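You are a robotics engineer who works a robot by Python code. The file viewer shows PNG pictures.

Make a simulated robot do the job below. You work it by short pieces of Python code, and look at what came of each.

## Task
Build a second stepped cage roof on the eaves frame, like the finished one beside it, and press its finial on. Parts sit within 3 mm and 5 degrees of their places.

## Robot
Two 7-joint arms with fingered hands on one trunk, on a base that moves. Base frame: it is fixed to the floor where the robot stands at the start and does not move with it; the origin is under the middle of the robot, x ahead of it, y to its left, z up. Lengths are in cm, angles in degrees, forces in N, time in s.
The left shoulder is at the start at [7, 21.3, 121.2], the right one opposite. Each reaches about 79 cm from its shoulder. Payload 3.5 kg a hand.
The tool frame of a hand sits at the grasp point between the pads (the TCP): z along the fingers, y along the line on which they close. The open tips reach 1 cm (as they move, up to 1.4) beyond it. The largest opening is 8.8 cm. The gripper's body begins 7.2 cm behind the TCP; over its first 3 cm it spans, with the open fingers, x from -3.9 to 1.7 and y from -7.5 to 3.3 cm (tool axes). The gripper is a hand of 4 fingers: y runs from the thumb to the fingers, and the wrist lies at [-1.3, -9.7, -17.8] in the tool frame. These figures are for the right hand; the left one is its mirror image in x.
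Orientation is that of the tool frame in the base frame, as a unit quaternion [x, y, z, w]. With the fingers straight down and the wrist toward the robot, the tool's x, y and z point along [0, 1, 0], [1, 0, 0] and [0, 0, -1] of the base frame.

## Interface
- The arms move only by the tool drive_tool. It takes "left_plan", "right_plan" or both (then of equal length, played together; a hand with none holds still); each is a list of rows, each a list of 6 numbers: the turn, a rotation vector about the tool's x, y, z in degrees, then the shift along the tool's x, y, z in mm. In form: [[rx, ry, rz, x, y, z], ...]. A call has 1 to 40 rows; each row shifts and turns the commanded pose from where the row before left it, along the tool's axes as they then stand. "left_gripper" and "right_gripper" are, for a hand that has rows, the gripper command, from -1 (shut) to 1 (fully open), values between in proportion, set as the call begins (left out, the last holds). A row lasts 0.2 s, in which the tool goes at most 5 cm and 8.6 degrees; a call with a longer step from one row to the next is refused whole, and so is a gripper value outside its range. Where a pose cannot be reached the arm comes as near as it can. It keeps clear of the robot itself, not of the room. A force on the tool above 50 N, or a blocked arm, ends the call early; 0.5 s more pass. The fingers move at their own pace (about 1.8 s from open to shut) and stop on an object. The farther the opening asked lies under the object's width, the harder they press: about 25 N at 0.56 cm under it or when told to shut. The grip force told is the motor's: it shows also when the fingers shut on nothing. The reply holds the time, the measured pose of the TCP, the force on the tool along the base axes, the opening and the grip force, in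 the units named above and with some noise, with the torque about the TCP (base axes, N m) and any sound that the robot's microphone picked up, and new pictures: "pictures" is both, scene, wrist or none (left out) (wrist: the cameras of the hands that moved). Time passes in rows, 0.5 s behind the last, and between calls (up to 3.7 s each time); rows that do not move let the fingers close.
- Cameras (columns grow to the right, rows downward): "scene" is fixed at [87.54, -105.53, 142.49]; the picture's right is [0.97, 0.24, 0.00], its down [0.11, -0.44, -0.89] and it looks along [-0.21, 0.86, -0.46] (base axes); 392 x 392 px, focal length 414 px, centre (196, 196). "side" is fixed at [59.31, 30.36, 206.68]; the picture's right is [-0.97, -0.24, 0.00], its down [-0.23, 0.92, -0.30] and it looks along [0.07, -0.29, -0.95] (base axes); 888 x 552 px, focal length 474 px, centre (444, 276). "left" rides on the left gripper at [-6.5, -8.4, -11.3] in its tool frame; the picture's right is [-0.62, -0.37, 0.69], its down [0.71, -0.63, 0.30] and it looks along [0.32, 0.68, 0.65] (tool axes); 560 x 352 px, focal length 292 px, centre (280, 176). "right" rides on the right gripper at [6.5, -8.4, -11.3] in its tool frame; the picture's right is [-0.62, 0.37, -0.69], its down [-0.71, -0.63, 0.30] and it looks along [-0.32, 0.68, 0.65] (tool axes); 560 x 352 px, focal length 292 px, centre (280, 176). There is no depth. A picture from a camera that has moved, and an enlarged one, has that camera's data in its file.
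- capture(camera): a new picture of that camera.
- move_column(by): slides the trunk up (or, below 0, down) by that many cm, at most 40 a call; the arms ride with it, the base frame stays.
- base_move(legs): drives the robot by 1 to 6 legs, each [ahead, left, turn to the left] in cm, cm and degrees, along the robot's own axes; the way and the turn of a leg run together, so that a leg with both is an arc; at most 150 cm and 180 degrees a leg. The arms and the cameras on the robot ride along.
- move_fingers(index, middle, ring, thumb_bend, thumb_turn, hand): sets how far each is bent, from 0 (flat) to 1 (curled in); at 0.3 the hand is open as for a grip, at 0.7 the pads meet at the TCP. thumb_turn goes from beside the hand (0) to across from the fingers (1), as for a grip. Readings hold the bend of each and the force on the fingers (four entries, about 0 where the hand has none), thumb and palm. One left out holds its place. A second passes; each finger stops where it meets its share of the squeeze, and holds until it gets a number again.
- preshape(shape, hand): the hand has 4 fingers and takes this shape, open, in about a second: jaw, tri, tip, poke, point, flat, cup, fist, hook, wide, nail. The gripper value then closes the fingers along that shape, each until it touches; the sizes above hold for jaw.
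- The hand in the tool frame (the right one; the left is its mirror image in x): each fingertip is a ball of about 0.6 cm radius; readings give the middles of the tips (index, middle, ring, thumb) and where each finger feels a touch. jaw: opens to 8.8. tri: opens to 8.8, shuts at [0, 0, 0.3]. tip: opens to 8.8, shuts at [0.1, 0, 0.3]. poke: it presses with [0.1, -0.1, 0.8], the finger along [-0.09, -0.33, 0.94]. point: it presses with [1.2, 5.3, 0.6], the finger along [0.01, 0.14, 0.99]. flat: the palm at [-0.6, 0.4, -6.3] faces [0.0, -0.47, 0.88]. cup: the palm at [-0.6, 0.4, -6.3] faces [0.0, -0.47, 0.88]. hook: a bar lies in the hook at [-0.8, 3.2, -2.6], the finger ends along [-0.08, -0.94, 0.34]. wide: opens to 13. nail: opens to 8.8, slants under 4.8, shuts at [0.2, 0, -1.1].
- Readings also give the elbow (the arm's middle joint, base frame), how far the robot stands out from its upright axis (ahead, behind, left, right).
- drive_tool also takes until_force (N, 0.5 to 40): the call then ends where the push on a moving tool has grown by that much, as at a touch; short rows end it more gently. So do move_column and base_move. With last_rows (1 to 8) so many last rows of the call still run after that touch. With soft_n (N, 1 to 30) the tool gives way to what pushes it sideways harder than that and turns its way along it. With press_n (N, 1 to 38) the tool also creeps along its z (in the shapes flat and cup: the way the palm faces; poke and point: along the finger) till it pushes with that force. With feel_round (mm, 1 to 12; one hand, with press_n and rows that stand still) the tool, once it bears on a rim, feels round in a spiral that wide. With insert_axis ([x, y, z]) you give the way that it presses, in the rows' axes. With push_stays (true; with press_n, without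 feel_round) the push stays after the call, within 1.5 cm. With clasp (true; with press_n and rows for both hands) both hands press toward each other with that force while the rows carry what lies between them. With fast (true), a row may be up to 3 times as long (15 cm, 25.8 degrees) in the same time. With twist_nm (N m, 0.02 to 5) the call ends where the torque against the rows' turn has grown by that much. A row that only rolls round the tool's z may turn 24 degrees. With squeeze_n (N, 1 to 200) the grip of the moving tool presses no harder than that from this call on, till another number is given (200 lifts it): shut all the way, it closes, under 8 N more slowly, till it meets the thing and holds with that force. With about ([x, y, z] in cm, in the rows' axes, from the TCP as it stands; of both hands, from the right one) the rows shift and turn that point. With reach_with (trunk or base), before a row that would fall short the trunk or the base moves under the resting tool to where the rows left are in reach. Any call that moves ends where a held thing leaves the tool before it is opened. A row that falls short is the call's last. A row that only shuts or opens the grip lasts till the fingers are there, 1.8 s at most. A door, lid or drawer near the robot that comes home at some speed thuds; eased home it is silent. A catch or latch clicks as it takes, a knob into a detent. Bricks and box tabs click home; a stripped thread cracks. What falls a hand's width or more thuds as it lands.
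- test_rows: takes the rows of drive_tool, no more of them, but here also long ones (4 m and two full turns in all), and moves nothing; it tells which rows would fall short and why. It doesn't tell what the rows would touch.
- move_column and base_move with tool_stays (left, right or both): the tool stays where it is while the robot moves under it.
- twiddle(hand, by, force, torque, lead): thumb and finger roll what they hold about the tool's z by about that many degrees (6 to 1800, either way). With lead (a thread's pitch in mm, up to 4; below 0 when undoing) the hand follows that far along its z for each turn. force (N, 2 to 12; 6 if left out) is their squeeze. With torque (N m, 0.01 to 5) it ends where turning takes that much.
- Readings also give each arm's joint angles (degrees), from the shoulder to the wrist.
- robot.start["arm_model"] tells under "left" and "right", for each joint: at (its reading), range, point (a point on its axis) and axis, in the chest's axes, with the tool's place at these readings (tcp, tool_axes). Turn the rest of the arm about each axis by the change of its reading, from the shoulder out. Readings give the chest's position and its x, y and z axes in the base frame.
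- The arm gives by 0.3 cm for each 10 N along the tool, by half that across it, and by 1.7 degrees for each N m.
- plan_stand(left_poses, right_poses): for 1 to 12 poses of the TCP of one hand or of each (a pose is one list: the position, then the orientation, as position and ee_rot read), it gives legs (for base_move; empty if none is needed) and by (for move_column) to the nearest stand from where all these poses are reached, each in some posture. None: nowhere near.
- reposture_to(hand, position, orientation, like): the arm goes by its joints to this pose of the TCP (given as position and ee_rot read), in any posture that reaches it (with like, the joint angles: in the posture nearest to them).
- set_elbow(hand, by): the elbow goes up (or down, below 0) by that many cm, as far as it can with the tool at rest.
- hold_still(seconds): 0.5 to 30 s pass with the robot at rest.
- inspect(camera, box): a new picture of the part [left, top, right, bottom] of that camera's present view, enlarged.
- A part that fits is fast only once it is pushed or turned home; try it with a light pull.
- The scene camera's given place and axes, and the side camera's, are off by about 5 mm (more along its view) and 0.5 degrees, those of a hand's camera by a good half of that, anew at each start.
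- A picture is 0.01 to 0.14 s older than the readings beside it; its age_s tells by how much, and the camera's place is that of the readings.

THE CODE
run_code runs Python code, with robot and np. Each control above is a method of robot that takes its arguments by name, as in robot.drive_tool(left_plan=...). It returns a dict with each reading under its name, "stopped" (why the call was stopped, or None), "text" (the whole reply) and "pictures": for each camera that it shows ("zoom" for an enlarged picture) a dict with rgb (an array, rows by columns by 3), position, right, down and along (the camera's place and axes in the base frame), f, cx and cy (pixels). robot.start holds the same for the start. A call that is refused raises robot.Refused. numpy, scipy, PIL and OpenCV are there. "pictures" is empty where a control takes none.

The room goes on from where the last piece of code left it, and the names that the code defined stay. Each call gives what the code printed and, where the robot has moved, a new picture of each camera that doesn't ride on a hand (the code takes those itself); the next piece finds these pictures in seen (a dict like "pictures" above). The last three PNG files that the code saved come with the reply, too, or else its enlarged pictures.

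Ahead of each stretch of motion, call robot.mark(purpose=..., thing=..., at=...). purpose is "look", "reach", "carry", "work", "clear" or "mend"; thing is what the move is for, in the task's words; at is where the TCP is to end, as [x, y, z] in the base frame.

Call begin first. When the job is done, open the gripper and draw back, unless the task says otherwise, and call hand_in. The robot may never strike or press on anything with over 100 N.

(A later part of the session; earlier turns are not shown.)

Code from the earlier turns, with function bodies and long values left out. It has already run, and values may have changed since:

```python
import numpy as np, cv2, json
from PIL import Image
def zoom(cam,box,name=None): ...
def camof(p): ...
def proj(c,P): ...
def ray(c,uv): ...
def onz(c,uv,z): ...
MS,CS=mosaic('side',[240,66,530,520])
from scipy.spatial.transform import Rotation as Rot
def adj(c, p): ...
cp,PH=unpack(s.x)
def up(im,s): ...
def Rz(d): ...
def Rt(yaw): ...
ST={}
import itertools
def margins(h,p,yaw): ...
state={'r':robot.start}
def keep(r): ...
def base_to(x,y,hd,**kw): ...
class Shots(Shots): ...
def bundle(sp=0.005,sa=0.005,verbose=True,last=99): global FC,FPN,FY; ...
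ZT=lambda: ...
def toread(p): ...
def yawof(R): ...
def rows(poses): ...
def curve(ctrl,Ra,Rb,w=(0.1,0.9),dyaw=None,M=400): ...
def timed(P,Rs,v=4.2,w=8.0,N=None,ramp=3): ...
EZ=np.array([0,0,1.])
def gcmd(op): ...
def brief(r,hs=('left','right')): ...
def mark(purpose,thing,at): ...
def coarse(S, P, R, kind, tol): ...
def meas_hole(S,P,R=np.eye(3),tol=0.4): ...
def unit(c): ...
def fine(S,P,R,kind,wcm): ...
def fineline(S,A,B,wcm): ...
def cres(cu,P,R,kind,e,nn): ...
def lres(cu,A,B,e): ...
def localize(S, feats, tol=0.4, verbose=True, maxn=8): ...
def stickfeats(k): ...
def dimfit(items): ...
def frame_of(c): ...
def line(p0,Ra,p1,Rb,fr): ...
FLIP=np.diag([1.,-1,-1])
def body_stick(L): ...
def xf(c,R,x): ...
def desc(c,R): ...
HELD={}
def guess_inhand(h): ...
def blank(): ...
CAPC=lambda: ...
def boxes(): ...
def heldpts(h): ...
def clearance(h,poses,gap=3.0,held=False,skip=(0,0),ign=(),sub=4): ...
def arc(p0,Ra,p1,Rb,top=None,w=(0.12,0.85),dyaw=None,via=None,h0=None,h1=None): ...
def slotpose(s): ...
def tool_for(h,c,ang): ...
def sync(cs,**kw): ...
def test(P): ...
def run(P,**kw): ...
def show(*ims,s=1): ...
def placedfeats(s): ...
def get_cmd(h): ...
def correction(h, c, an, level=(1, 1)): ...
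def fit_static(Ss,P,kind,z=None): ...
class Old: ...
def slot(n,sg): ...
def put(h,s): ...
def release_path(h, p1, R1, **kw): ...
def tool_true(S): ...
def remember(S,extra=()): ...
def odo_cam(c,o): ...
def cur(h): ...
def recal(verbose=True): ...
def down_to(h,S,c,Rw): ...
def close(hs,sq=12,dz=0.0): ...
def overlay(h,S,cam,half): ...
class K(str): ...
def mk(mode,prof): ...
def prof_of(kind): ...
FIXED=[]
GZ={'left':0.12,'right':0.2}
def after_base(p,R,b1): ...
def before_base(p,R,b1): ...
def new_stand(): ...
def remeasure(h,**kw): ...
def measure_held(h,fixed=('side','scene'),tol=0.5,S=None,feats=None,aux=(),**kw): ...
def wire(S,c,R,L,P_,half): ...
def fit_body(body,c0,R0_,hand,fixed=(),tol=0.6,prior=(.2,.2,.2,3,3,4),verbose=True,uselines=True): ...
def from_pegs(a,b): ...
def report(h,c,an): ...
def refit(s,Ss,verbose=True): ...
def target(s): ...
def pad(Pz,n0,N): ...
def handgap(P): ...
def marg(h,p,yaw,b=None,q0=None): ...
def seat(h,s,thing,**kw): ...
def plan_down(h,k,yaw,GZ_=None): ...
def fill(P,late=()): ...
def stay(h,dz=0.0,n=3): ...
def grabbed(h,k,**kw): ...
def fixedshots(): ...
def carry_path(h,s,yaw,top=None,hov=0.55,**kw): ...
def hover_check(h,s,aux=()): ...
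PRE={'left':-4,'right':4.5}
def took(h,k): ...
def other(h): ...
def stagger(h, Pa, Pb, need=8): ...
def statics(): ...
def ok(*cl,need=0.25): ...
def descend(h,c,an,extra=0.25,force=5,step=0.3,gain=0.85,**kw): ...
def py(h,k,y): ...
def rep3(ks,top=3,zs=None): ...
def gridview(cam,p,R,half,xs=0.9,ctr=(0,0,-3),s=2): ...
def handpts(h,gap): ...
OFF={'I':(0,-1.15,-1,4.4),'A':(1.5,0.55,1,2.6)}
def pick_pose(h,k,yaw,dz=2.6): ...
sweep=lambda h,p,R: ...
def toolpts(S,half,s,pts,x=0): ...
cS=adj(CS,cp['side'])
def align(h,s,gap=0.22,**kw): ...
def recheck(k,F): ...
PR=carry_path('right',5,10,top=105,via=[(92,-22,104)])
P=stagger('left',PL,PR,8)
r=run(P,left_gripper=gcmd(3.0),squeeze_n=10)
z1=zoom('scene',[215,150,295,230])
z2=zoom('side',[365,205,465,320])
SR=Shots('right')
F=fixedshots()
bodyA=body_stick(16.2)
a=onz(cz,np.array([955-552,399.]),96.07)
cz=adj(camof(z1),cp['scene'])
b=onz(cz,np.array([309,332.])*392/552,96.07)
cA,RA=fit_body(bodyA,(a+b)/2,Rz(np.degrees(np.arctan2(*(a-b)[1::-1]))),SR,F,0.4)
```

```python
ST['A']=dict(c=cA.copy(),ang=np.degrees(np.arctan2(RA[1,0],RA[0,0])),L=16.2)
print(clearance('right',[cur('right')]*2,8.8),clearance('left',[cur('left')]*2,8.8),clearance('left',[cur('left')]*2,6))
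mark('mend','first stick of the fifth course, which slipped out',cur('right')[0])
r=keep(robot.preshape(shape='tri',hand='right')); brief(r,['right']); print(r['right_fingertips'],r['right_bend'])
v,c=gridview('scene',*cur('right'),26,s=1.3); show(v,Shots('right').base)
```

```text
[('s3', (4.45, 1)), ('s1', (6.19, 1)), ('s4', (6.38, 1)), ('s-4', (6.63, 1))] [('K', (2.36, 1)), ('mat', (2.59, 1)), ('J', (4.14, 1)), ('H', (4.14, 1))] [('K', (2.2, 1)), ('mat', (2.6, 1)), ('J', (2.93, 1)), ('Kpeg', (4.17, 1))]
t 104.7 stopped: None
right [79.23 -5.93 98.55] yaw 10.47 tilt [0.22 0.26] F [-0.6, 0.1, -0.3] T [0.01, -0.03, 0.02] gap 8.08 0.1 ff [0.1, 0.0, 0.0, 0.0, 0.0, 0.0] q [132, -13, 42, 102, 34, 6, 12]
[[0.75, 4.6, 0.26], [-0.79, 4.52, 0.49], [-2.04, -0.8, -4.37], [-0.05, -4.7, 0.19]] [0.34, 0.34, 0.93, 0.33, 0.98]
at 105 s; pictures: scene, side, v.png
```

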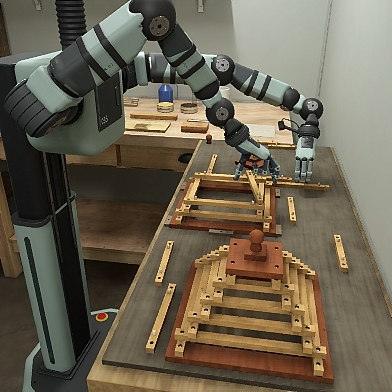

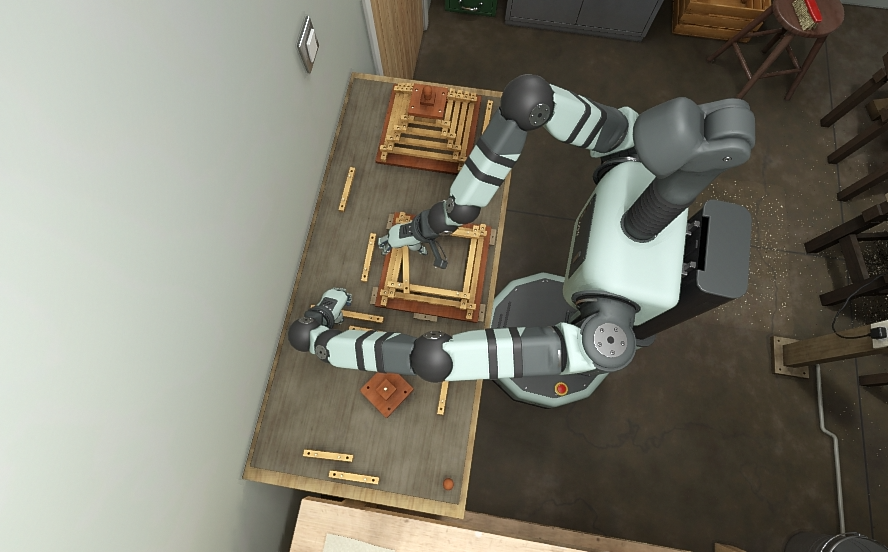

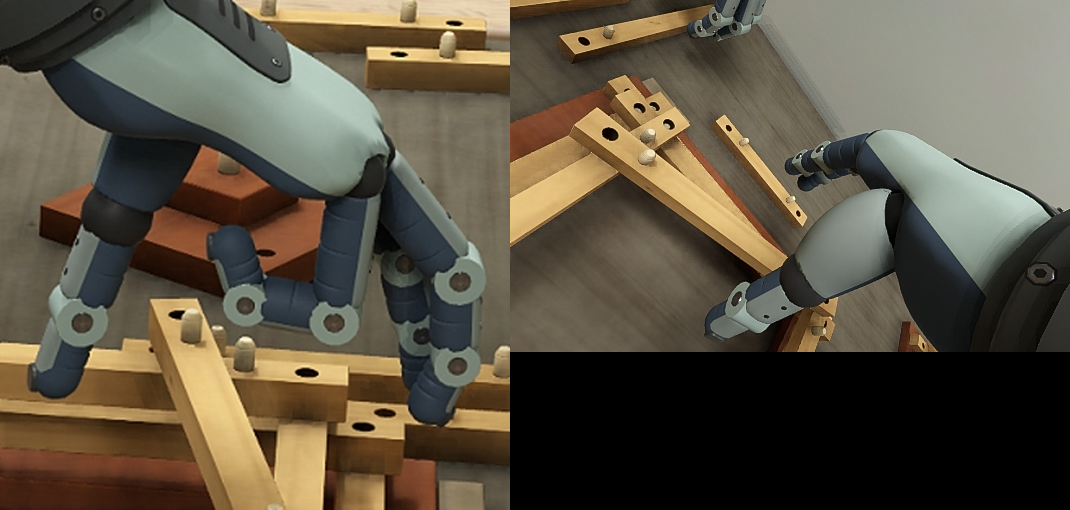

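```python
SHAPE={'left':'jaw','right':'tri'}; _hp=handpts
def handpts(h,gap):
    P_=_hp(h,gap)
    if SHAPE[h]=='tri':
        sg=1 if h=='right' else -1; P_=np.vstack([P_[:24],[[-2.2*sg,y,-3.0,.7] for y in(-.5,.5,1.5,2.2)],P_[36:]]); P_[:12,0]=0.77*sg
    return P_
PRE['right']=0; OFF.pop('A')
SR=Shots('right'); localize(SR,statics(),verbose=False); tp,tR=pick_pose('right','A',0,-0.12)
P={'right':line(*tool_true(SR),tp,tR,[(.15,.05),(.45,.2),(.8,.42),(1,.66),(1,.86),(1,.97),(1,1)])}
if ok(clearance('right',P['right'],3.2),clearance('right',P['right'],6)) and test(P):
    mark('mend','first stick of the fifth course, which slipped out',tp)
    r=run(P,right_gripper=gcmd(3.2)); print(r['right_fingertips'])
    r=keep(robot.drive_tool(right_plan=[[0]*6]*4,right_gripper=-1,squeeze_n=18)); brief(r,['right'])
    grabbed('right','A'); v,c=gridview('scene',*cur('right'),16,ctr=(0,0,-1)); show(v,HELD['right']['S'].base)
```

```text
[('s3', (1.12, 7)), ('s1', (3.62, 7)), ('s4', (4.58, 7)), ('frame', (4.73, 7))] [('s3', (1.24, 7)), ('s1', (3.5, 7)), ('s4', (4.34, 7)), ('frame', (4.71, 7))]
7 rows: ['every row is in reach']
t 107.5 stopped: None
right [79.05 -5.6  96.04] yaw 16.82 tilt [-0.07 -0.09] F [0.3, -0.8, 1.4] T [0.01, -0.01, 0.01] gap 3.27 0.0 ff [0.0, 0.0, 0.0, 0.0, 0.0, 0.0] q [126, -11, 41, 101, 32, 11, 3]
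["right joints allow a turn about the tool's z of: [20.0, -140.0]"]
[[0.7, 2.19, 0.36], [-0.76, 2.22, 0.4], [-2.12, -0.6, -4.64], [-0.05, -2.3, 0.19]]
t 109.8 stopped: None
right [79.06 -5.59 95.97] yaw 16.82 tilt [-0.07 -0.09] F [0.0, -1.0, 0.3] T [-0.02, -0.07, 0.01] gap 0.67 18.0 ff [7.3, 9.9, 0.1, 0.1, 17.2, 0.1] q [126, -11, 41, 101, 32, 11, 3]
["right joints allow a turn about the tool's z of: [20.0, -140.0]"]
  right tips [[0.85, 0.78, 0.31], [-0.45, 0.82, 0.33], [-2.09, -0.6, -5.09], [0.13, -1.33, 0.12]] touch [[0.75, 0.43, 0.23], [-0.5, 0.4, 0.26], None, [0.1, -1.05, 0.22]]
  fit rih+ rih- rip+ rip- sih+ sih- sip+ sch- scp- | lines 24 static 3 med 0.54 sd [0.003 0.004 0.008 0.061 0.175 0.021] dp [-0.01  0.01 -0.01  0.03  0.03  0.01]
  right A c [78.643 -5.49  96.08 ] yaw 107.21 pitch -0.00 roll 0.80 | in hand [ 0.25 -0.22 -0.11] [ 0.7  0.2 -0.4]
at 110 s; pictures: scene, side, v.png
```

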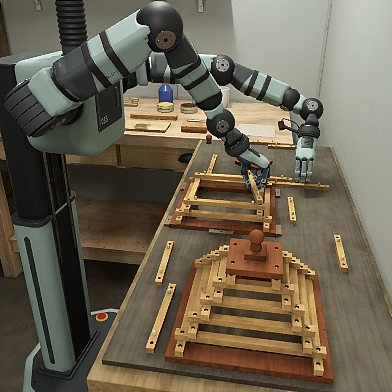

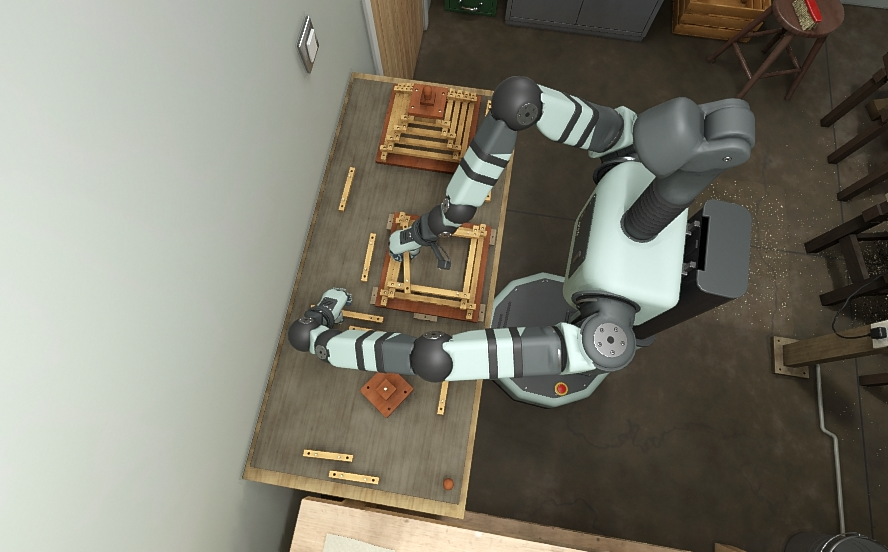

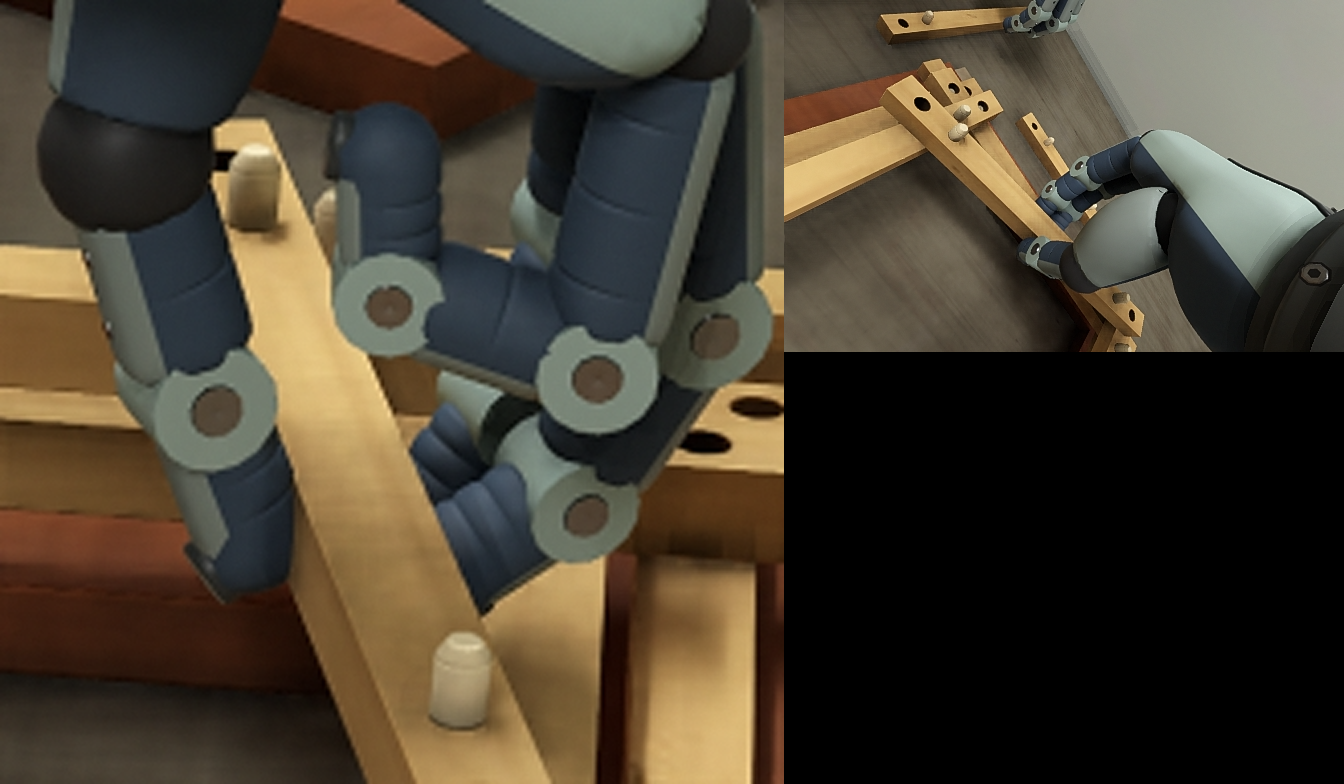

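```python
def guess_inhand(h):
    if SHAPE[h]=='tri': return float(np.degrees(Rot.from_matrix(HELD[h]['R']@FLIP).as_rotvec()[2])) if h in HELD else 0.0
    t=state['r'].get(h+'_touch'); t=[np.array(v) for v in t[:3] if v is not None]
    return np.degrees(np.arctan(np.polyfit([v[0] for v in t],[v[1] for v in t],1)[0] if len(t)>1 else 0))
c,an=target(5); p,R,p1,R1=correction('right',c+EZ*(0.92+0.42),an,level=(0,1))
P={'right':line(p,R,p1,R1,[(0,.5),(0.05,1.05),(.4,1.1),(.82,1.05),(1,1)])}
if ok(clearance('right',P['right'],1,True,(0.5,0)),need=0.2):
    mark('carry','first stick of the fifth course',p1)
    r=run(P); print(r['right_fingertips']); e=hover_check('right',5)
blank()
```

```text
[('s-4peg', (0.41, 5)), ('s4peg', (0.42, 5)), ('s-4', (0.66, 1)), ('s4', (0.67, 1))]
t 111.3 stopped: None
right [79.27 -6.52 97.18] yaw 4.22 tilt [ 0.25 -0.07] F [-1.2, -0.8, -0.4] T [-0.02, 0.04, -0.01] gap 0.74 18.2 ff [8.2, 8.7, 0.0, 0.0, 17.1, 0.0] q [128, -14, 44, 100, 41, 7, 17]
["right joints allow a turn about the tool's z of: [10.0, -160.0]"]
[[0.85, 0.78, 0.31], [-0.71, 0.74, 0.27], [-2.12, -0.42, -5.54], [0.13, -1.33, 0.12]]
  fit rih+ rih- rip+ rip- sih+ sip+ sch- scp+ scp- | lines 22 static 4 med 0.6 sd [0.003 0.005 0.007 0.043 0.185 0.025] dp [-0.03 -0.01 -0.03 -0.01  0.04  0.06]
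  right A c [79.045 -6.395 97.311] yaw 93.32 pitch 1.62 roll 0.67 | in hand [ 0.18 -0.21 -0.11] [0.8 1.7 0.9]
  s4 sih+ sih- sip- sch- rip+ moved [ 0.  0. -0. -0. -0. -0.] | off ideal [ 0.03  0.02 -0.02] 0.27 res 0.7
  s-4 sih- sip- sch+ sch- scp- moved [ 0.   -0.02 -0.    0.    0.02 -0.13] | off ideal [-0.04  0.03 -0.01] 0.31 res 0.8
  ends (along,across,up): [[0.03, -0.11, 1.49], [0.04, 0.21, 1.03]]
at 111 s; pictures: scene, side, v.png
```

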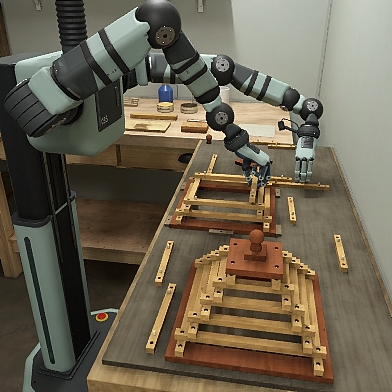

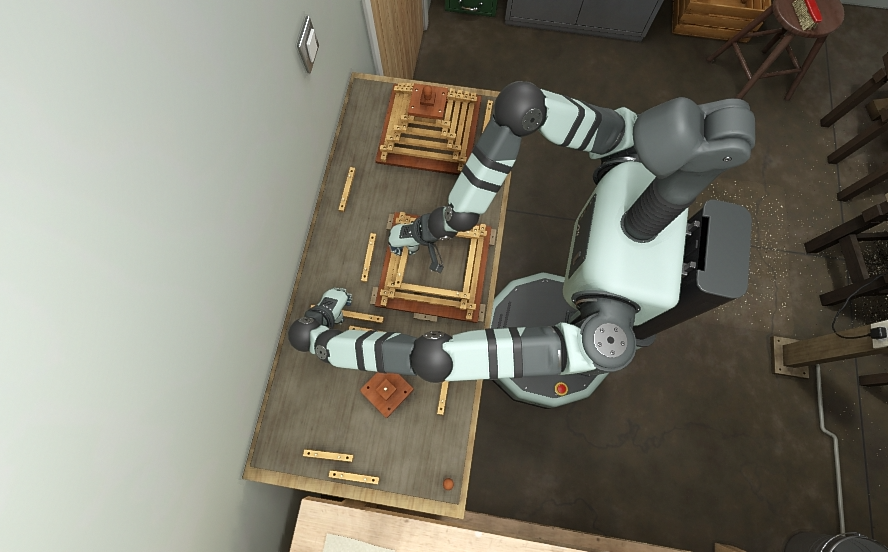

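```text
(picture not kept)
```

```python
e=seat('right',5,'press the first stick of the fifth course onto its pegs',force=5); print(state['r']['right_fingertips']); blank()
```

```text
t 113.6 stopped: stopped in row 7 (right hand): the force on the tool changed by as much as was asked; the commanded pose now lies on the row's line, as far along as the tool got
right [79.55 -6.56 95.8 ] yaw 5.68 tilt [ 0.56 -1.43] F [0.4, 0.5, 2.5] T [0.0, 0.01, 0.09] gap 0.78 18.0 ff [7.4, 10.8, 0.0, 0.0, 17.5, 0.1] q [124, -12, 46, 98, 45, 10, 13]
["right joints allow a turn about the tool's z of: [20.0, -160.0]", "stopped in row 7 (right hand): the force on the tool changed by as much as was asked; the commanded pose now lies on the row's line, as far along as the tool got"]
  fit rih+ rih- rip+ rip- sih+ sih- sip+ sch- scp+ scp- | lines 28 static 2 med 0.65 sd [0.003 0.005 0.01  0.068 0.194 0.021] dp [-0.06 -0.01 -0.05 -0.06 -0.11  0.07]
  right A c [79.119 -6.499 96.074] yaw 93.80 pitch 0.04 roll -0.00 | in hand [ 0.01 -0.22 -0.14] [0.4 1.5 1.7]
  ends (along,across,up): [[-0.08, -0.11, 0.02], [-0.08, 0.08, 0.01]]
[[0.63, 0.78, 0.31], [-1.16, 0.75, 0.3], [-2.12, -0.42, -5.54], [-0.11, -1.35, 0.22]]
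at 114 s; pictures: scene, side, v.png
```

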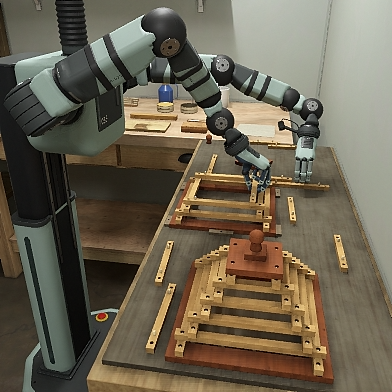

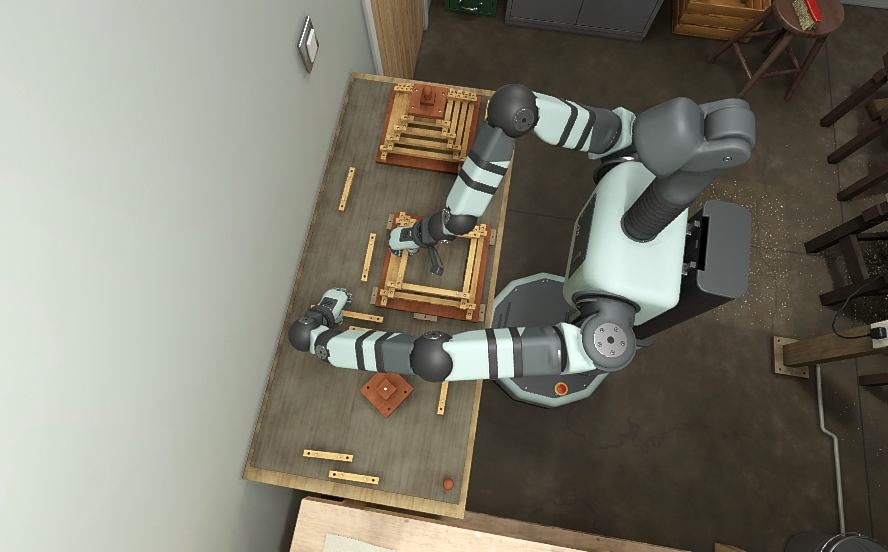

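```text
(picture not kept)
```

```python
put('right',5); PRE['left']=0
G=np.array(list(itertools.product(np.arange(15,26,1.5),np.arange(-13,0,2),[-8,-4,0,4,8],[121])),float)
T={'5-l':('left',slot(5,-1),4),'B':('right',ST['B']['c'],4),'6-':('right',slot(6,-1),95),'N':('left',ST['N']['c'],4),'6+':('left',slot(6,1),-85),'C':('right',ST['C']['c'],7),'7-':('right',slot(7,-1),5),'7+r':('right',slot(7,1),5),'K':('left',ST['K']['c'],-86),'7+':('left',slot(7,1),4),'7-l':('left',slot(7,-1),4),'H':('left',ST['H']['c'],6),'8+':('left',slot(8,1),-85)}
MM={k:margins(*v) for k,v in T.items()}
rep3(['5-l','B','6-','N','6+','C','K','7+r','7-l'],4); rep3(['5-l','B','6-','N','6+','C','K','7-','7+'],4); rep3(['5-l','B','6-','N','6+','C','7+r'],3)
```

```text
[ 18.  -9.  -4. 121.] 15 {'N': 14, 'K': 16, '7+r': 15}
[ 19.5  -9.    0.  121. ] 14 {'5-l': 19, 'N': 14, 'C': 17, 'K': 18, '7+r': 19, '7-l': 21}
[ 19.5 -11.    0.  121. ] 14 {'N': 15, 'C': 16, 'K': 14, '7+r': 16}
[ 18.  -7.  -4. 121.] 14 {'5-l': 20, 'N': 13, 'K': 19, '7+r': 17, '7-l': 21}

[ 16.5  -9.   -8.  121. ] 15 {'6-': 19, 'N': 15, 'K': 15, '7-': 16}
[ 18.  -9.  -4. 121.] 15 {'N': 14, 'K': 16, '7-': 18}
[ 19.5  -9.    0.  121. ] 14 {'5-l': 19, 'N': 14, 'C': 17, 'K': 18, '7-': 20}
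[ 16.5  -7.   -8.  121. ] 14 {'6-': 21, 'N': 14, 'K': 18, '7-': 18}

[ 15. -11.   8. 121.] 19 {'5-l': 19, 'C': 20, '7+r': 21}
[ 15.  -9.   4. 121.] 19 {'5-l': 19, '7+r': 19}
[ 15. -13.   8. 121.] 19 {'C': 19, '7+r': 18}
at 114 s; pictures: none, as the robot has not moved
```

```python
mark('reach','second stick of the fifth course',pick_pose('left','J',-90,GZ['left'])[0])
r=keep(robot.preshape(shape='tri',hand='left')); SHAPE['left']='tri'; print(r['left_fingertips'])
GZ={'left':0.17,'right':0.25}
pre,cv=release_path('right',np.array([72.,-34,101]),Rt(5),top=103,h1=1); PR=pre+timed(*cv)
P=fill({'right':PR,'left':plan_down('left','J',-90)},late=('left',))
if ok(clearance('right',P['right'],3.0,False,(1.5,0)),clearance('left',P['left'],3.0,ign=('mat',))) and test(P):
    r=run(P,left_gripper=gcmd(3.0),right_gripper=gcmd(3.0)); print(r['left_fingertips'],r.get('left_touch'))
    dz=0.04+max(0,r['left_wrist_force'][2]-0.7)*0.04
    r=run({'left':stay('left',dz,4)},left_gripper=-1,squeeze_n=18); grabbed('left','J')
blank()
```

```text
[[-0.74, 4.9, 0.31], [0.81, 4.91, 0.38], [2.11, -0.65, -4.24], [0.05, -4.9, 0.05]]
  left J static 8 dp [-0.01 -0.06  0.02  0.01 -0.05  0.  ] to go [-0.3   0.09 -2.55]
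[('s5', (0.98, 5)), ('s5peg', (2.39, 7)), ('s3', (2.79, 5)), ('s-4peg', (3.86, 7))] [('J', (0.78, 14)), ('K', (0.85, 14)), ('Kpeg', (3.49, 14)), ('Jpeg', (3.72, 14))]
14 rows: ['every row is in reach']
t 119.7 stopped: None
right [ 72.01 -34.03 101.04] yaw 4.94 tilt [-0.16 -0.01] F [0.1, -0.2, 0.1] T [-0.01, 0.03, -0.04] gap 3.1 0.0 ff [0.1, 0.0, 0.0, 0.1, 0.0, 0.0] q [150, 43, 22, 137, 36, 20, -21]
left [89.97 10.82 90.17] yaw -85.86 tilt [0.1  0.46] F [0.2, 0.2, -0.8] T [0.0, -0.05, -0.02] gap 2.97 0.1 ff [0.0, 0.0, 0.0, 0.1, 0.0, 0.0] q [95, 22, 28, 42, -13, -62, -93]
["left joints allow a turn about the tool's z of: [10.0, -160.0]", "right joints allow a turn about the tool's z of: [230.0, -190.0]"]
[[-0.76, 2.06, 0.3], [0.77, 2.15, 0.3], [2.11, -0.68, -4.66], [-0.02, -2.05, 0.3]] None
t 121.7 stopped: None
left [89.89 10.81 90.23] yaw -85.86 tilt [0.1  0.46] F [-0.2, 0.9, -0.3] T [0.01, 0.05, 0.01] gap 0.9 17.6 ff [8.7, 7.6, 0.0, 0.0, 16.4, 0.0] q [95, 22, 28, 42, -13, -62, -93]
["left joints allow a turn about the tool's z of: [10.0, -160.0]"]
  left tips [[-0.69, 1.01, 0.37], [0.65, 1.19, 0.3], [2.18, -0.55, -5.15], [-0.03, -1.13, 0.19]] touch [[-0.69, 0.76, 0.29], [0.67, 0.69, 0.29], None, [-0.06, -0.65, 0.22]]
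  fit leh+ leh- lep+ lep- sih+ sih- sip+ sip- sch+ sch- scp+ scp- | lines 33 static 7 med 0.7 sd [0.003 0.003 0.004 0.167 0.033 0.021] dp [-0.05 -0.13  0.05 -0.02 -0.04 -0.04]
  left J c [90.25  10.629 90.191] yaw 3.53 pitch 0.46 roll 2.09 | in hand [0.26 0.01 0.21] [1.7 0.3 0.6]
at 122 s; pictures: scene, side, v.png
```

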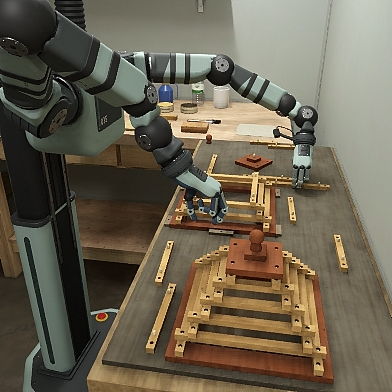

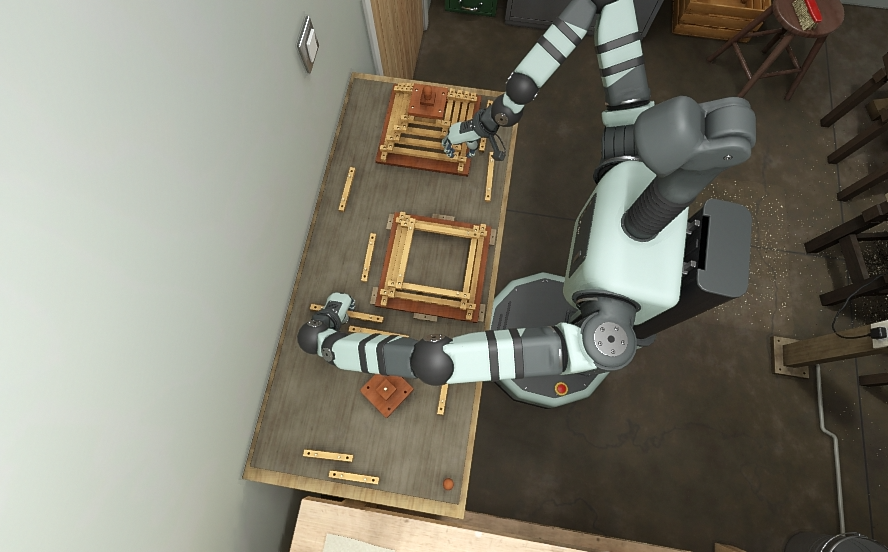

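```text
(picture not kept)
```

```python
B4=(19.5,-9,0)
sweep=lambda p,R,B:[(p,R)]+[after_base(p,R,np.array(state['r']['robot x, y, heading'])*(1-f)+np.array(B)*f) for f in(.25,.5,.75,1)]
ip,iR=before_base(np.array([65.,5,100.5]),Rt(4),B4)
P={'left':timed(*arc(*get_cmd('left'),ip,iR,top=102,h1=0.5,w=(0.2,1)))}
if ok(clearance('left',P['left'],1.0,True,(1.5,0)),clearance('left',sweep(ip,iR,B4),1,True),clearance('right',sweep(*cur('right'),B4),3)) and test(P):
    mark('carry','second stick of the fifth course',slot(5,-1)+EZ*1.7)
    r=run(P)
    r=base_to(*B4); new_stand(); brief(r); print(r['robot x, y, heading'])
    SR=Shots('right'); localize(SR,statics()); remember(SR); remeasure('left'); remember(HELD['left']['S']); recal()
    F=HELD['left']['F']; refit(4,F); refit(-4,F); refit(5,F)
blank()
```

```text
[('s5', (1.63, 6)), ('s5peg', (1.75, 9)), ('K', (1.83, 2)), ('mat', (1.83, 2))] [('s4peg', (3.31, 4)), ('s4', (4.19, 4)), ('s5', (4.2, 1)), ('s5peg', (4.26, 1))] [('roof5', (5.26, 1)), ('roof7', (5.89, 1)), ('roof6', (6.22, 1)), ('roof4', (6.4, 1))]
16 rows: ['every row is in reach']
t 125.8 stopped: None
left [ 74.45   3.01 100.54] yaw 3.81 tilt [0.16 0.17] F [-0.8, -0.6, -0.6] T [0.01, -0.01, 0.01] gap 0.9 17.9 ff [8.7, 7.7, 0.1, 0.0, 16.2, 0.0] q [142, 14, 33, 131, 40, 19, 14]
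["left joints allow a turn about the tool's z of: [210.0, -210.0]"]
t 127.5 stopped: None
left [ 65.32   4.95 100.55] yaw 3.81 tilt [0.16 0.17] F [0.2, -0.5, -0.3] T [-0.02, 0.0, 0.0] gap 0.9 17.7 ff [8.7, 7.8, 0.0, 0.1, 16.4, 0.0] q [141, 14, 33, 130, 40, 19, 14]
right [ 62.83 -32.23 101.07] yaw 5.02 tilt [-0.09  0.24] F [0.0, -0.3, -0.1] T [0.05, 0.01, -0.01] gap 3.1 0.1 ff [0.0, 0.0, 0.0, 0.0, 0.0, 0.1] q [150, 43, 22, 137, 36, 20, -21]
[19.43, -9.39, 0.0]
right dp [ 0.006 -0.07  -0.315 -0.069  0.029 -0.059] {'Ch1': 0.6, 'Cp1': 0.2, 'Cp0': 0.4, 'Ch0': 0.8, 'm1-1+1': 3.5, 'scrr': 0.6, 'Bp1': 0.5, 'scrfr': 0.7}
  fit leh+ leh- lep+ lep- sih+ sih- sip+ sip- sch- scp- | lines 25 static 2 med 0.78 sd [0.003 0.004 0.006 0.032 0.191 0.021] dp [ 0.06  0.02 -0.17 -0.09 -0.04 -0.03]
  left J c [ 65.142   5.228 100.418] yaw 93.33 pitch 0.29 roll 1.19 | in hand [ 0.26 -0.    0.2 ] [1.4 0.1 0.5]
mounts [ 0.16 -0.26 -0.1  -0.3  -0.19 -0.15] [ 0.03  0.07 -0.08  0.2   0.11  0.29] dz 0.03 odo {0: [-0.14, 0.23, 0.26], 1: [-0.15, 0.11, 0.21], 2: [-0.19, 0.1, 0.25], 3: [-0.14, 0.15, 0.25], 4: [-0.24, 0.24, 0.22]} dp rms [0.063 0.036 0.085 0.034 0.039 0.059]
  s4 sih+ sch+ sch- moved [-0.   -0.1   0.01 -0.   -0.07 -0.49] | off ideal [ 0.03 -0.08 -0.  ] -0.22 res 2.5
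  s-4 sih+ sih- sip- sch+ sch- scp- moved [-0.04 -0.09  0.   -0.   -0.01 -0.69] | off ideal [-0.08 -0.06 -0.  ] -0.39 res 2.3
  s5 sih+ sih- sip+ sip- sch- scp+ scp- moved [-0.01 -0.12 -0.    0.   -0.01  0.54] | off ideal [ 0.   -0.13 -0.  ] -0.38 res 3.0
at 128 s; pictures: scene, side, v.png
```

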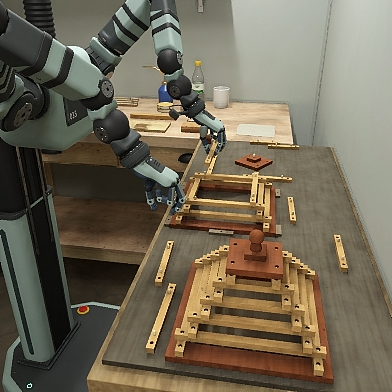

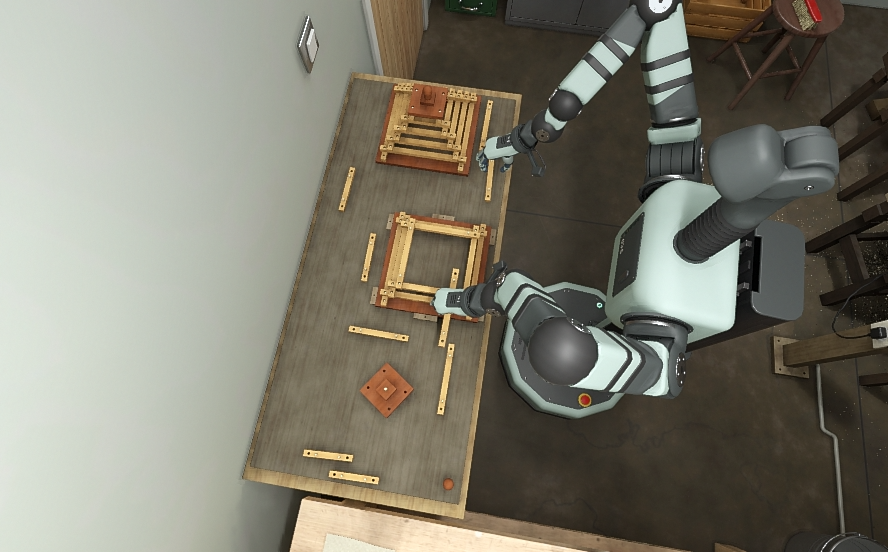

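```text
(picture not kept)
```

```python
for oy,g in[(0,3),(-.4,3),(-.5,3),(-.7,3.4),(-.3,2.6)]:
    OFF['B']=(0,oy,0,g); q,R=pick_pose('right','B',0,GZ['right']); print(oy,g,clearance('right',[(q+EZ*2,R),(q,R)],g,ign=('mat',)))
for k,h,y in(('C','right',0),('N','left',0),('K','left',-90),('H','left',0),('F','right',0),('Q','left',90),('R','left',90),('Q','left',-90),('R','left',-90)):
    q,R=pick_pose(h,k,y,GZ[h]); print(k,y,clearance(h,[(q+EZ*2,R),(q,R)],3,ign=('mat',k)))
```

```text
0 3 [('roof0', (-0.42, 1)), ('roof1', (0.33, 1)), ('B', (0.78, 1)), ('roof3', (1.39, 1))]
-0.4 3 [('roof0', (-0.19, 1)), ('B', (0.38, 1)), ('roof1', (0.72, 1)), ('roof3', (1.79, 1))]
-0.5 3 [('roof0', (-0.14, 1)), ('B', (0.28, 1)), ('roof1', (0.82, 1)), ('roof3', (1.89, 1))]
-0.7 3.4 [('roof0', (-0.12, 1)), ('B', (0.28, 1)), ('roof1', (0.89, 1)), ('roof3', (1.99, 1))]
-0.3 2.6 [('roof0', (-0.16, 1)), ('B', (0.28, 1)), ('roof1', (0.76, 1)), ('roof3', (1.79, 1))]
C 0 [('roof0', (2.31, 1)), ('Cpeg', (2.38, 1)), ('roof2', (2.62, 1)), ('roof1', (3.28, 1))]
N 0 [('Npeg', (2.98, 1)), ('cap', (4.13, 1)), ('capboss', (7.24, 1))]
K -90 [('Kpeg', (2.32, 1)), ('s1', (2.77, 1)), ('frame', (3.08, 1)), ('fpeg', (3.8, 1))]
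H 0 [('frame', (0.98, 1)), ('Hpeg', (1.81, 1)), ('s1', (2.13, 1)), ('s5', (3.18, 1))]
F 0 [('Fpeg', (1.88, 1)), ('wall', (3.25, 1)), ('roof0', (8.99, 1))]
Q 90 [('R', (-0.16, 1)), ('Qpeg', (1.57, 1)), ('Rpeg', (2.14, 1))]
R 90 [('Q', (0.53, 1)), ('Rpeg', (1.57, 1)), ('Qpeg', (3.08, 1))]
Q -90 [('R', (0.42, 1)), ('Qpeg', (1.57, 1)), ('Rpeg', (3.0, 1))]
R -90 [('Q', (-0.04, 1)), ('Rpeg', (1.57, 1)), ('Qpeg', (2.23, 1))]
at 128 s; pictures: none, as the robot has not moved
```

```python
OFF['B']=(0,-1.5,0,4.8)
c,an=target(-5); HELD['left']['yaw']=0; tp,tR=tool_for('left',c+EZ*(0.92+0.5),an); p,R=get_cmd('left')
PL=timed(*curve([p,tp+EZ*3.5,tp+EZ*1.5,tp],R,tR,w=(0,.7)),v=3.2)
q,Rq=pick_pose('right','B',0,2.2); p,R=get_cmd('right'); PR=timed(*curve([p,q+np.array([-2,0,7]),q+EZ*3,q],R,Rq,w=(0,.7)))
P=fill({'left':PL,'right':PR})
if ok(clearance('left',P['left'],1.0,True),clearance('right',P['right'],4.8)) and test(P):
    mark('carry','second stick of the fifth course (right hand goes for the next one)',tp)
    r=run(P,right_gripper=gcmd(4.8)); print(r['right_fingertips']); e=hover_check('left',-5)
    SR=Shots('right'); localize(SR,statics()); v,c=gridview('scene',*tool_true(SR),30,ctr=(0,0,-1),s=2); show(v)
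```

```text
[('s4peg', (0.5, 8)), ('s-4peg', (0.5, 8)), ('s4', (1.42, 8)), ('s-4', (1.42, 8))] [('B', (1.21, 9)), ('roof0', (1.4, 9)), ('roof1', (1.79, 9)), ('mat', (2.1, 9))]
9 rows: ['every row is in reach']
t 130.3 stopped: None
left [64.93 -8.12 97.73] yaw 4.68 tilt [1.29 0.22] F [0.1, 0.2, 0.7] T [-0.02, 0.01, -0.04] gap 0.85 18.5 ff [9.0, 7.6, 0.0, 0.1, 16.5, 0.1] q [134, -12, 45, 118, 47, 13, 35]
right [ 66.72 -51.96  92.34] yaw 3.87 tilt [-0.17  0.16] F [-0.5, 0.0, -0.3] T [-0.01, 0.02, 0.02] gap 4.65 0.0 ff [0.0, 0.1, 0.0, 0.0, 0.0, 0.0] q [148, 71, 2, 106, 22, 6, -69]
["left joints allow a turn about the tool's z of: [200.0, -10.0]", "right joints allow a turn about the tool's z of: [270.0, -210.0]"]
[[0.71, 3.01, 0.25], [-0.75, 2.95, 0.24], [-2.12, -0.62, -4.66], [0.0, -3.15, 0.23]]
  fit leh+ leh- lep- sih+ sih- sip+ sip- sch- scp- | lines 23 static 2 med 0.59 sd [0.003 0.004 0.006 0.035 0.184 0.019] dp [ 0.02 -0.17 -0.08 -0.07  0.04 -0.03]
  left J c [64.969 -7.837 97.556] yaw 95.29 pitch 0.70 roll -0.00 | in hand [0.24 0.02 0.23] [ 1.2  0.5 -0.6]
  s4 sih+ sih- sch+ sch- moved [ 0.    0.    0.   -0.   -0.02 -0.02] | off ideal [ 0.03 -0.08 -0.  ] -0.24 res 0.7
  s-4 sih+ sih- sch+ sch- scp- leh+ leh- lep- moved [-0.   -0.   -0.    0.   -0.02  0.02] | off ideal [-0.09 -0.06 -0.  ] -0.37 res 12.2
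  ends (along,across,up): [[-0.16, -0.1, 1.58], [-0.15, -0.37, 1.39]]
right dp [-0.011 -0.042  0.013 -0.017  0.074 -0.152] {'Ch0': 0.7, 'Cp0': 0.7, 'Bp1': 0.8, 'Bh1': 1.3, 'm6-1-1': 1.8, 'm8-1-1': 0.5, 'm7-1-1': 2.3}
at 130 s; pictures: scene, side, v.png
```

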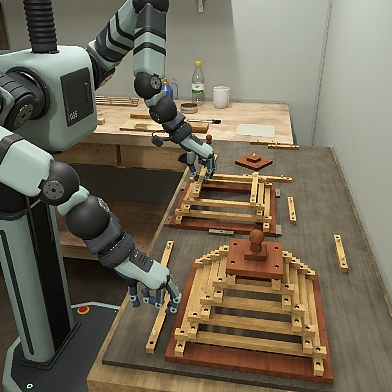

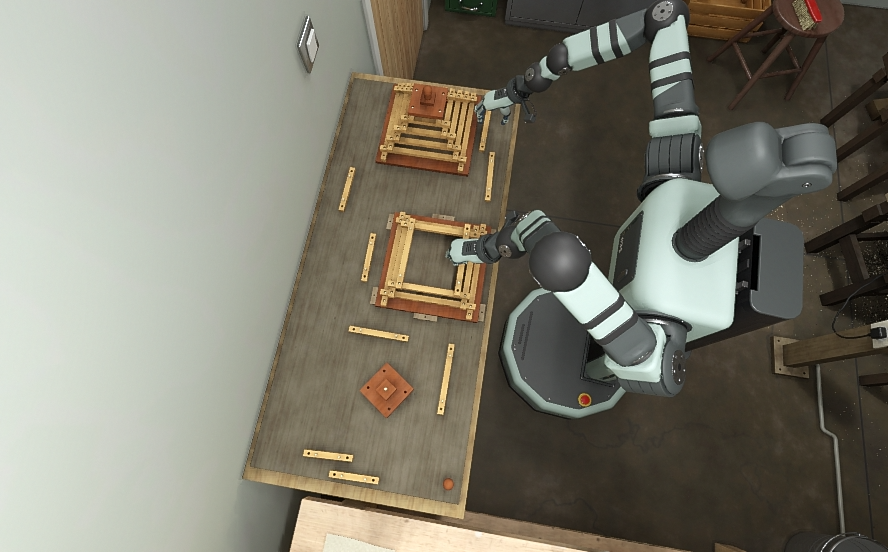

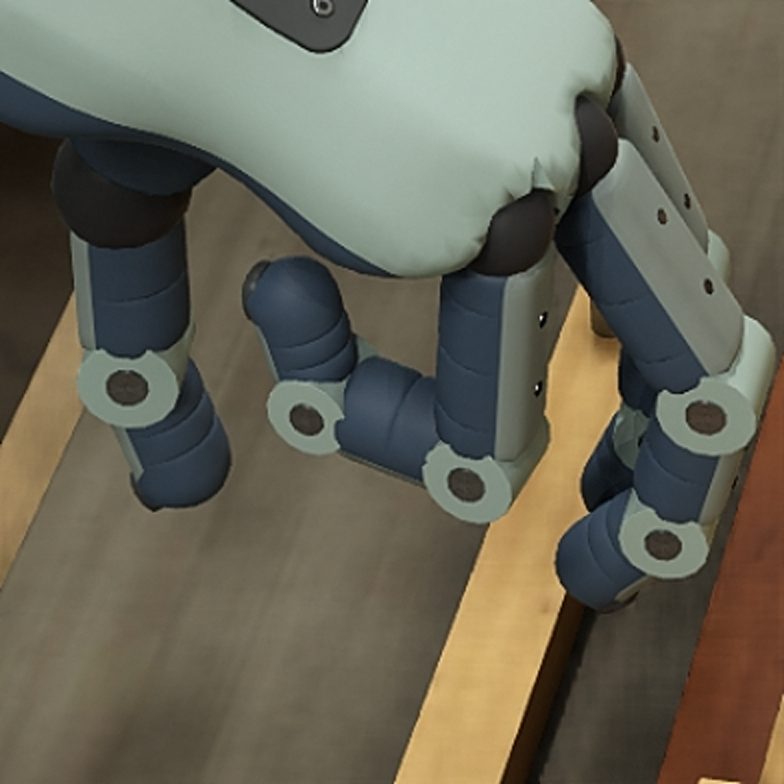

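```python
print(toolpts(SR,30,2,[(557,565),(707,548),(662,578)],-0.77))
e=seat('left',-5,'press the second stick of the fifth course onto its pegs',force=5); print(state['r']['left_fingertips']); blank()
```

```text
[[2.42, -1.06], [4.49, -1.68], [3.86, -1.07]]
t 132.1 stopped: None
left [64.75 -7.96 96.23] yaw 3.71 tilt [ 1.4  -0.52] F [0.6, -0.6, 4.6] T [0.01, -0.08, 0.0] gap 0.76 18.4 ff [8.0, 7.9, 0.1, 0.0, 15.5, 0.0] q [132, -12, 43, 118, 46, 16, 35]
["left joints allow a turn about the tool's z of: [200.0, -20.0]"]
  fit leh+ leh- lep- sih+ sih- sip+ sip- sch- scp- | lines 22 static 2 med 0.59 sd [0.003 0.004 0.007 0.036 0.194 0.018] dp [ 0.08 -0.15  0.02 -0.06  0.06  0.07]
  left J c [64.68  -7.754 96.074] yaw 94.48 pitch 0.06 roll 0.06 | in hand [0.24 0.03 0.18] [ 1.5  0.6 -0.6]
  ends (along,across,up): [[-0.05, 0.07, 0.01], [-0.05, 0.03, -0.01]]
[[-0.7, 0.93, 0.38], [0.71, 0.89, 0.26], [2.16, -0.38, -5.55], [-0.11, -0.93, 0.19]]
at 132 s; pictures: scene, side, v.png
```

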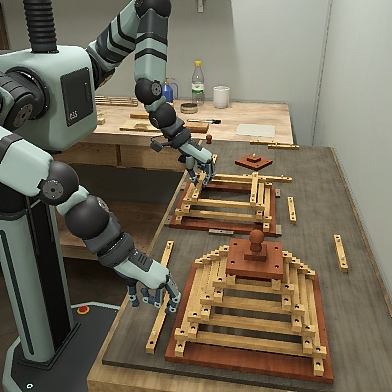

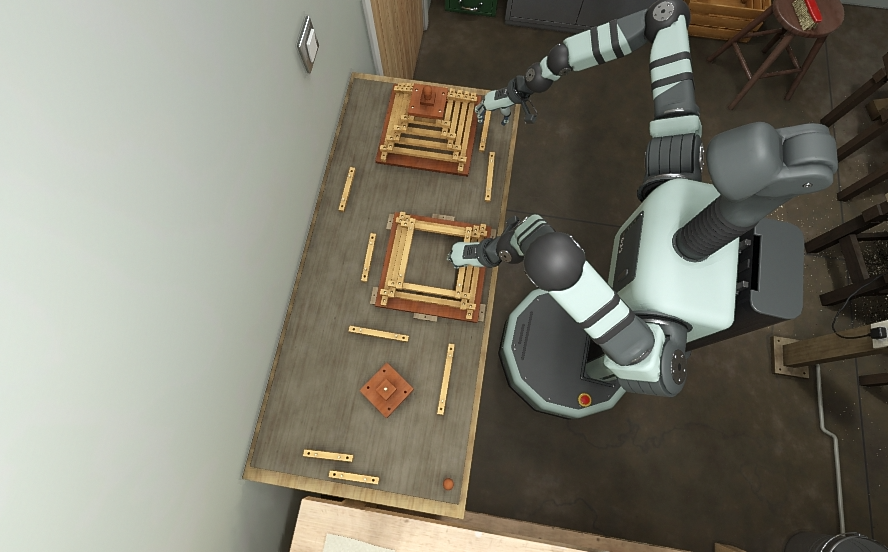

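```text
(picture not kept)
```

```python
put('left',-5)
def toolpts(S,half,s,pts,x=0,ctr=(0,0,-3)):
    p,R=tool_true(S); v,c=gridview('scene',p,R,half,s=s,ctr=ctr); o=[]
    for u in pts:
        d=ray(c,np.array(u,float)/s); t=((p+R[:,0]*x)-c['position'])@R[:,0]/(d@R[:,0]); o.append((R.T@(c['position']+t*d-p))[1:].round(2).tolist())
    return o
print('inner',toolpts(SR,30,2,[(557,565)],-0.77,(0,0,-1)),'DIP centre,back,bottom; PIP',toolpts(SR,30,2,[(662,545),(706,548),(660,578),(705,418)],-1.32,(0,0,-1)),'nail',toolpts(SR,30,2,[(636,596)],-0.9,(0,0,-1)))
for y in(-48,-51.5,-55,-58):
    xs=np.linspace(69.9,72,181)+(-51.5-y)*0.08; u=proj(cS,np.stack([xs,np.full_like(xs,y),np.full_like(xs,90.1)],1))-.5
    pr=cv2.remap(MS,u[None,:,0].astype(np.float32),u[None,:,1].astype(np.float32),cv2.INTER_LINEAR)[0].astype(float); d=pr[:,0]-pr[:,2]
    e=xs[np.nonzero(d>(d[:20].mean()+d[-30:].mean())/2)[0].min()]; a=ST['B']['c'][0]+(y-ST['B']['c'][1])/np.tan(np.radians(ST['B']['ang']))+0.7; print(y,round(e,2),round(e-a,2))
blank()
```

```text
inner [[2.44, 0.98]] DIP centre,back,bottom; PIP [[4.05, -0.13], [4.65, -0.18], [4.01, 0.45], [4.67, -2.41]] nail [[3.56, 1.22]]
-48 70.64 1.93
-51.5 70.93 1.98
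-55 71.21 2.02
-58 71.45 2.06
at 132 s; pictures: v.png
```

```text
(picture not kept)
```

```python
SR=Shots('right'); localize(SR,statics(),verbose=False); pR,RR=tool_true(SR)
OFF['B']=(0,-1.6,0,4.8); q1,RR1=pick_pose('right','B',0,0.72); OFF['B']=(0,-2.05,0,4.8); q2,_=pick_pose('right','B',0,0.25)
PRr=[(pR,RR),(np.array([q1[0],q1[1],pR[2]-0.35]),RR1),(q1+EZ*.6,RR1),(q1+EZ*.15,RR1),(q1,RR1),((q1+q2)/2-np.array([.08,0,0]),RR1),(q2,RR1)]
tp,tR=pick_pose('left','N',0); pre,cv=release_path('left',tp,tR,top=101); PL=pre+timed(*cv)
P=fill({'left':PL,'right':PRr},late=('right',))
if ok(clearance('left',P['left'],3.0,False,(1.5,0))) and test(P):
    mark('reach','sticks for the sixth course',q2)
    r=run(P,left_gripper=gcmd(3.0)); print(r.get('right_touch'))
    SR=Shots('right'); localize(SR,FIXED+stickfeats('C'),verbose=False); print(tool_true(SR)[0]-q2); v,c=gridview('scene',*tool_true(SR),30,ctr=(0,0,-1),s=1.3); show(v)
```

```text
[('s-5', (0.93, 5)), ('s-5peg', (1.81, 6)), ('N', (1.84, 14)), ('s-3', (2.44, 5))]
14 rows: ['every row is in reach']
t 135.9 stopped: None
left [62.05 20.33 92.91] yaw 4.68 tilt [0.08 0.08] F [0.0, -0.3, 0.8] T [-0.01, 0.02, -0.02] gap 3.1 0.1 ff [0.0, 0.0, 0.0, 0.1, 0.0, 0.0] q [140, 48, 8, 132, 23, 34, -30]
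right [ 66.4  -51.69  90.24] yaw 3.87 tilt [-0.17  0.16] F [0.3, 0.0, 0.0] T [-0.02, 0.0, -0.03] gap 4.65 0.0 ff [0.0, 0.3, 0.0, 0.1, 0.0, 0.0] q [143, 71, 4, 106, 18, 7, -70]
["left joints allow a turn about the tool's z of: [200.0, -230.0]", "right joints allow a turn about the tool's z of: [270.0, -210.0]"]
None
[ 0.1995376   0.07666261 -0.03497074]
at 136 s; pictures: scene, side, v.png
```

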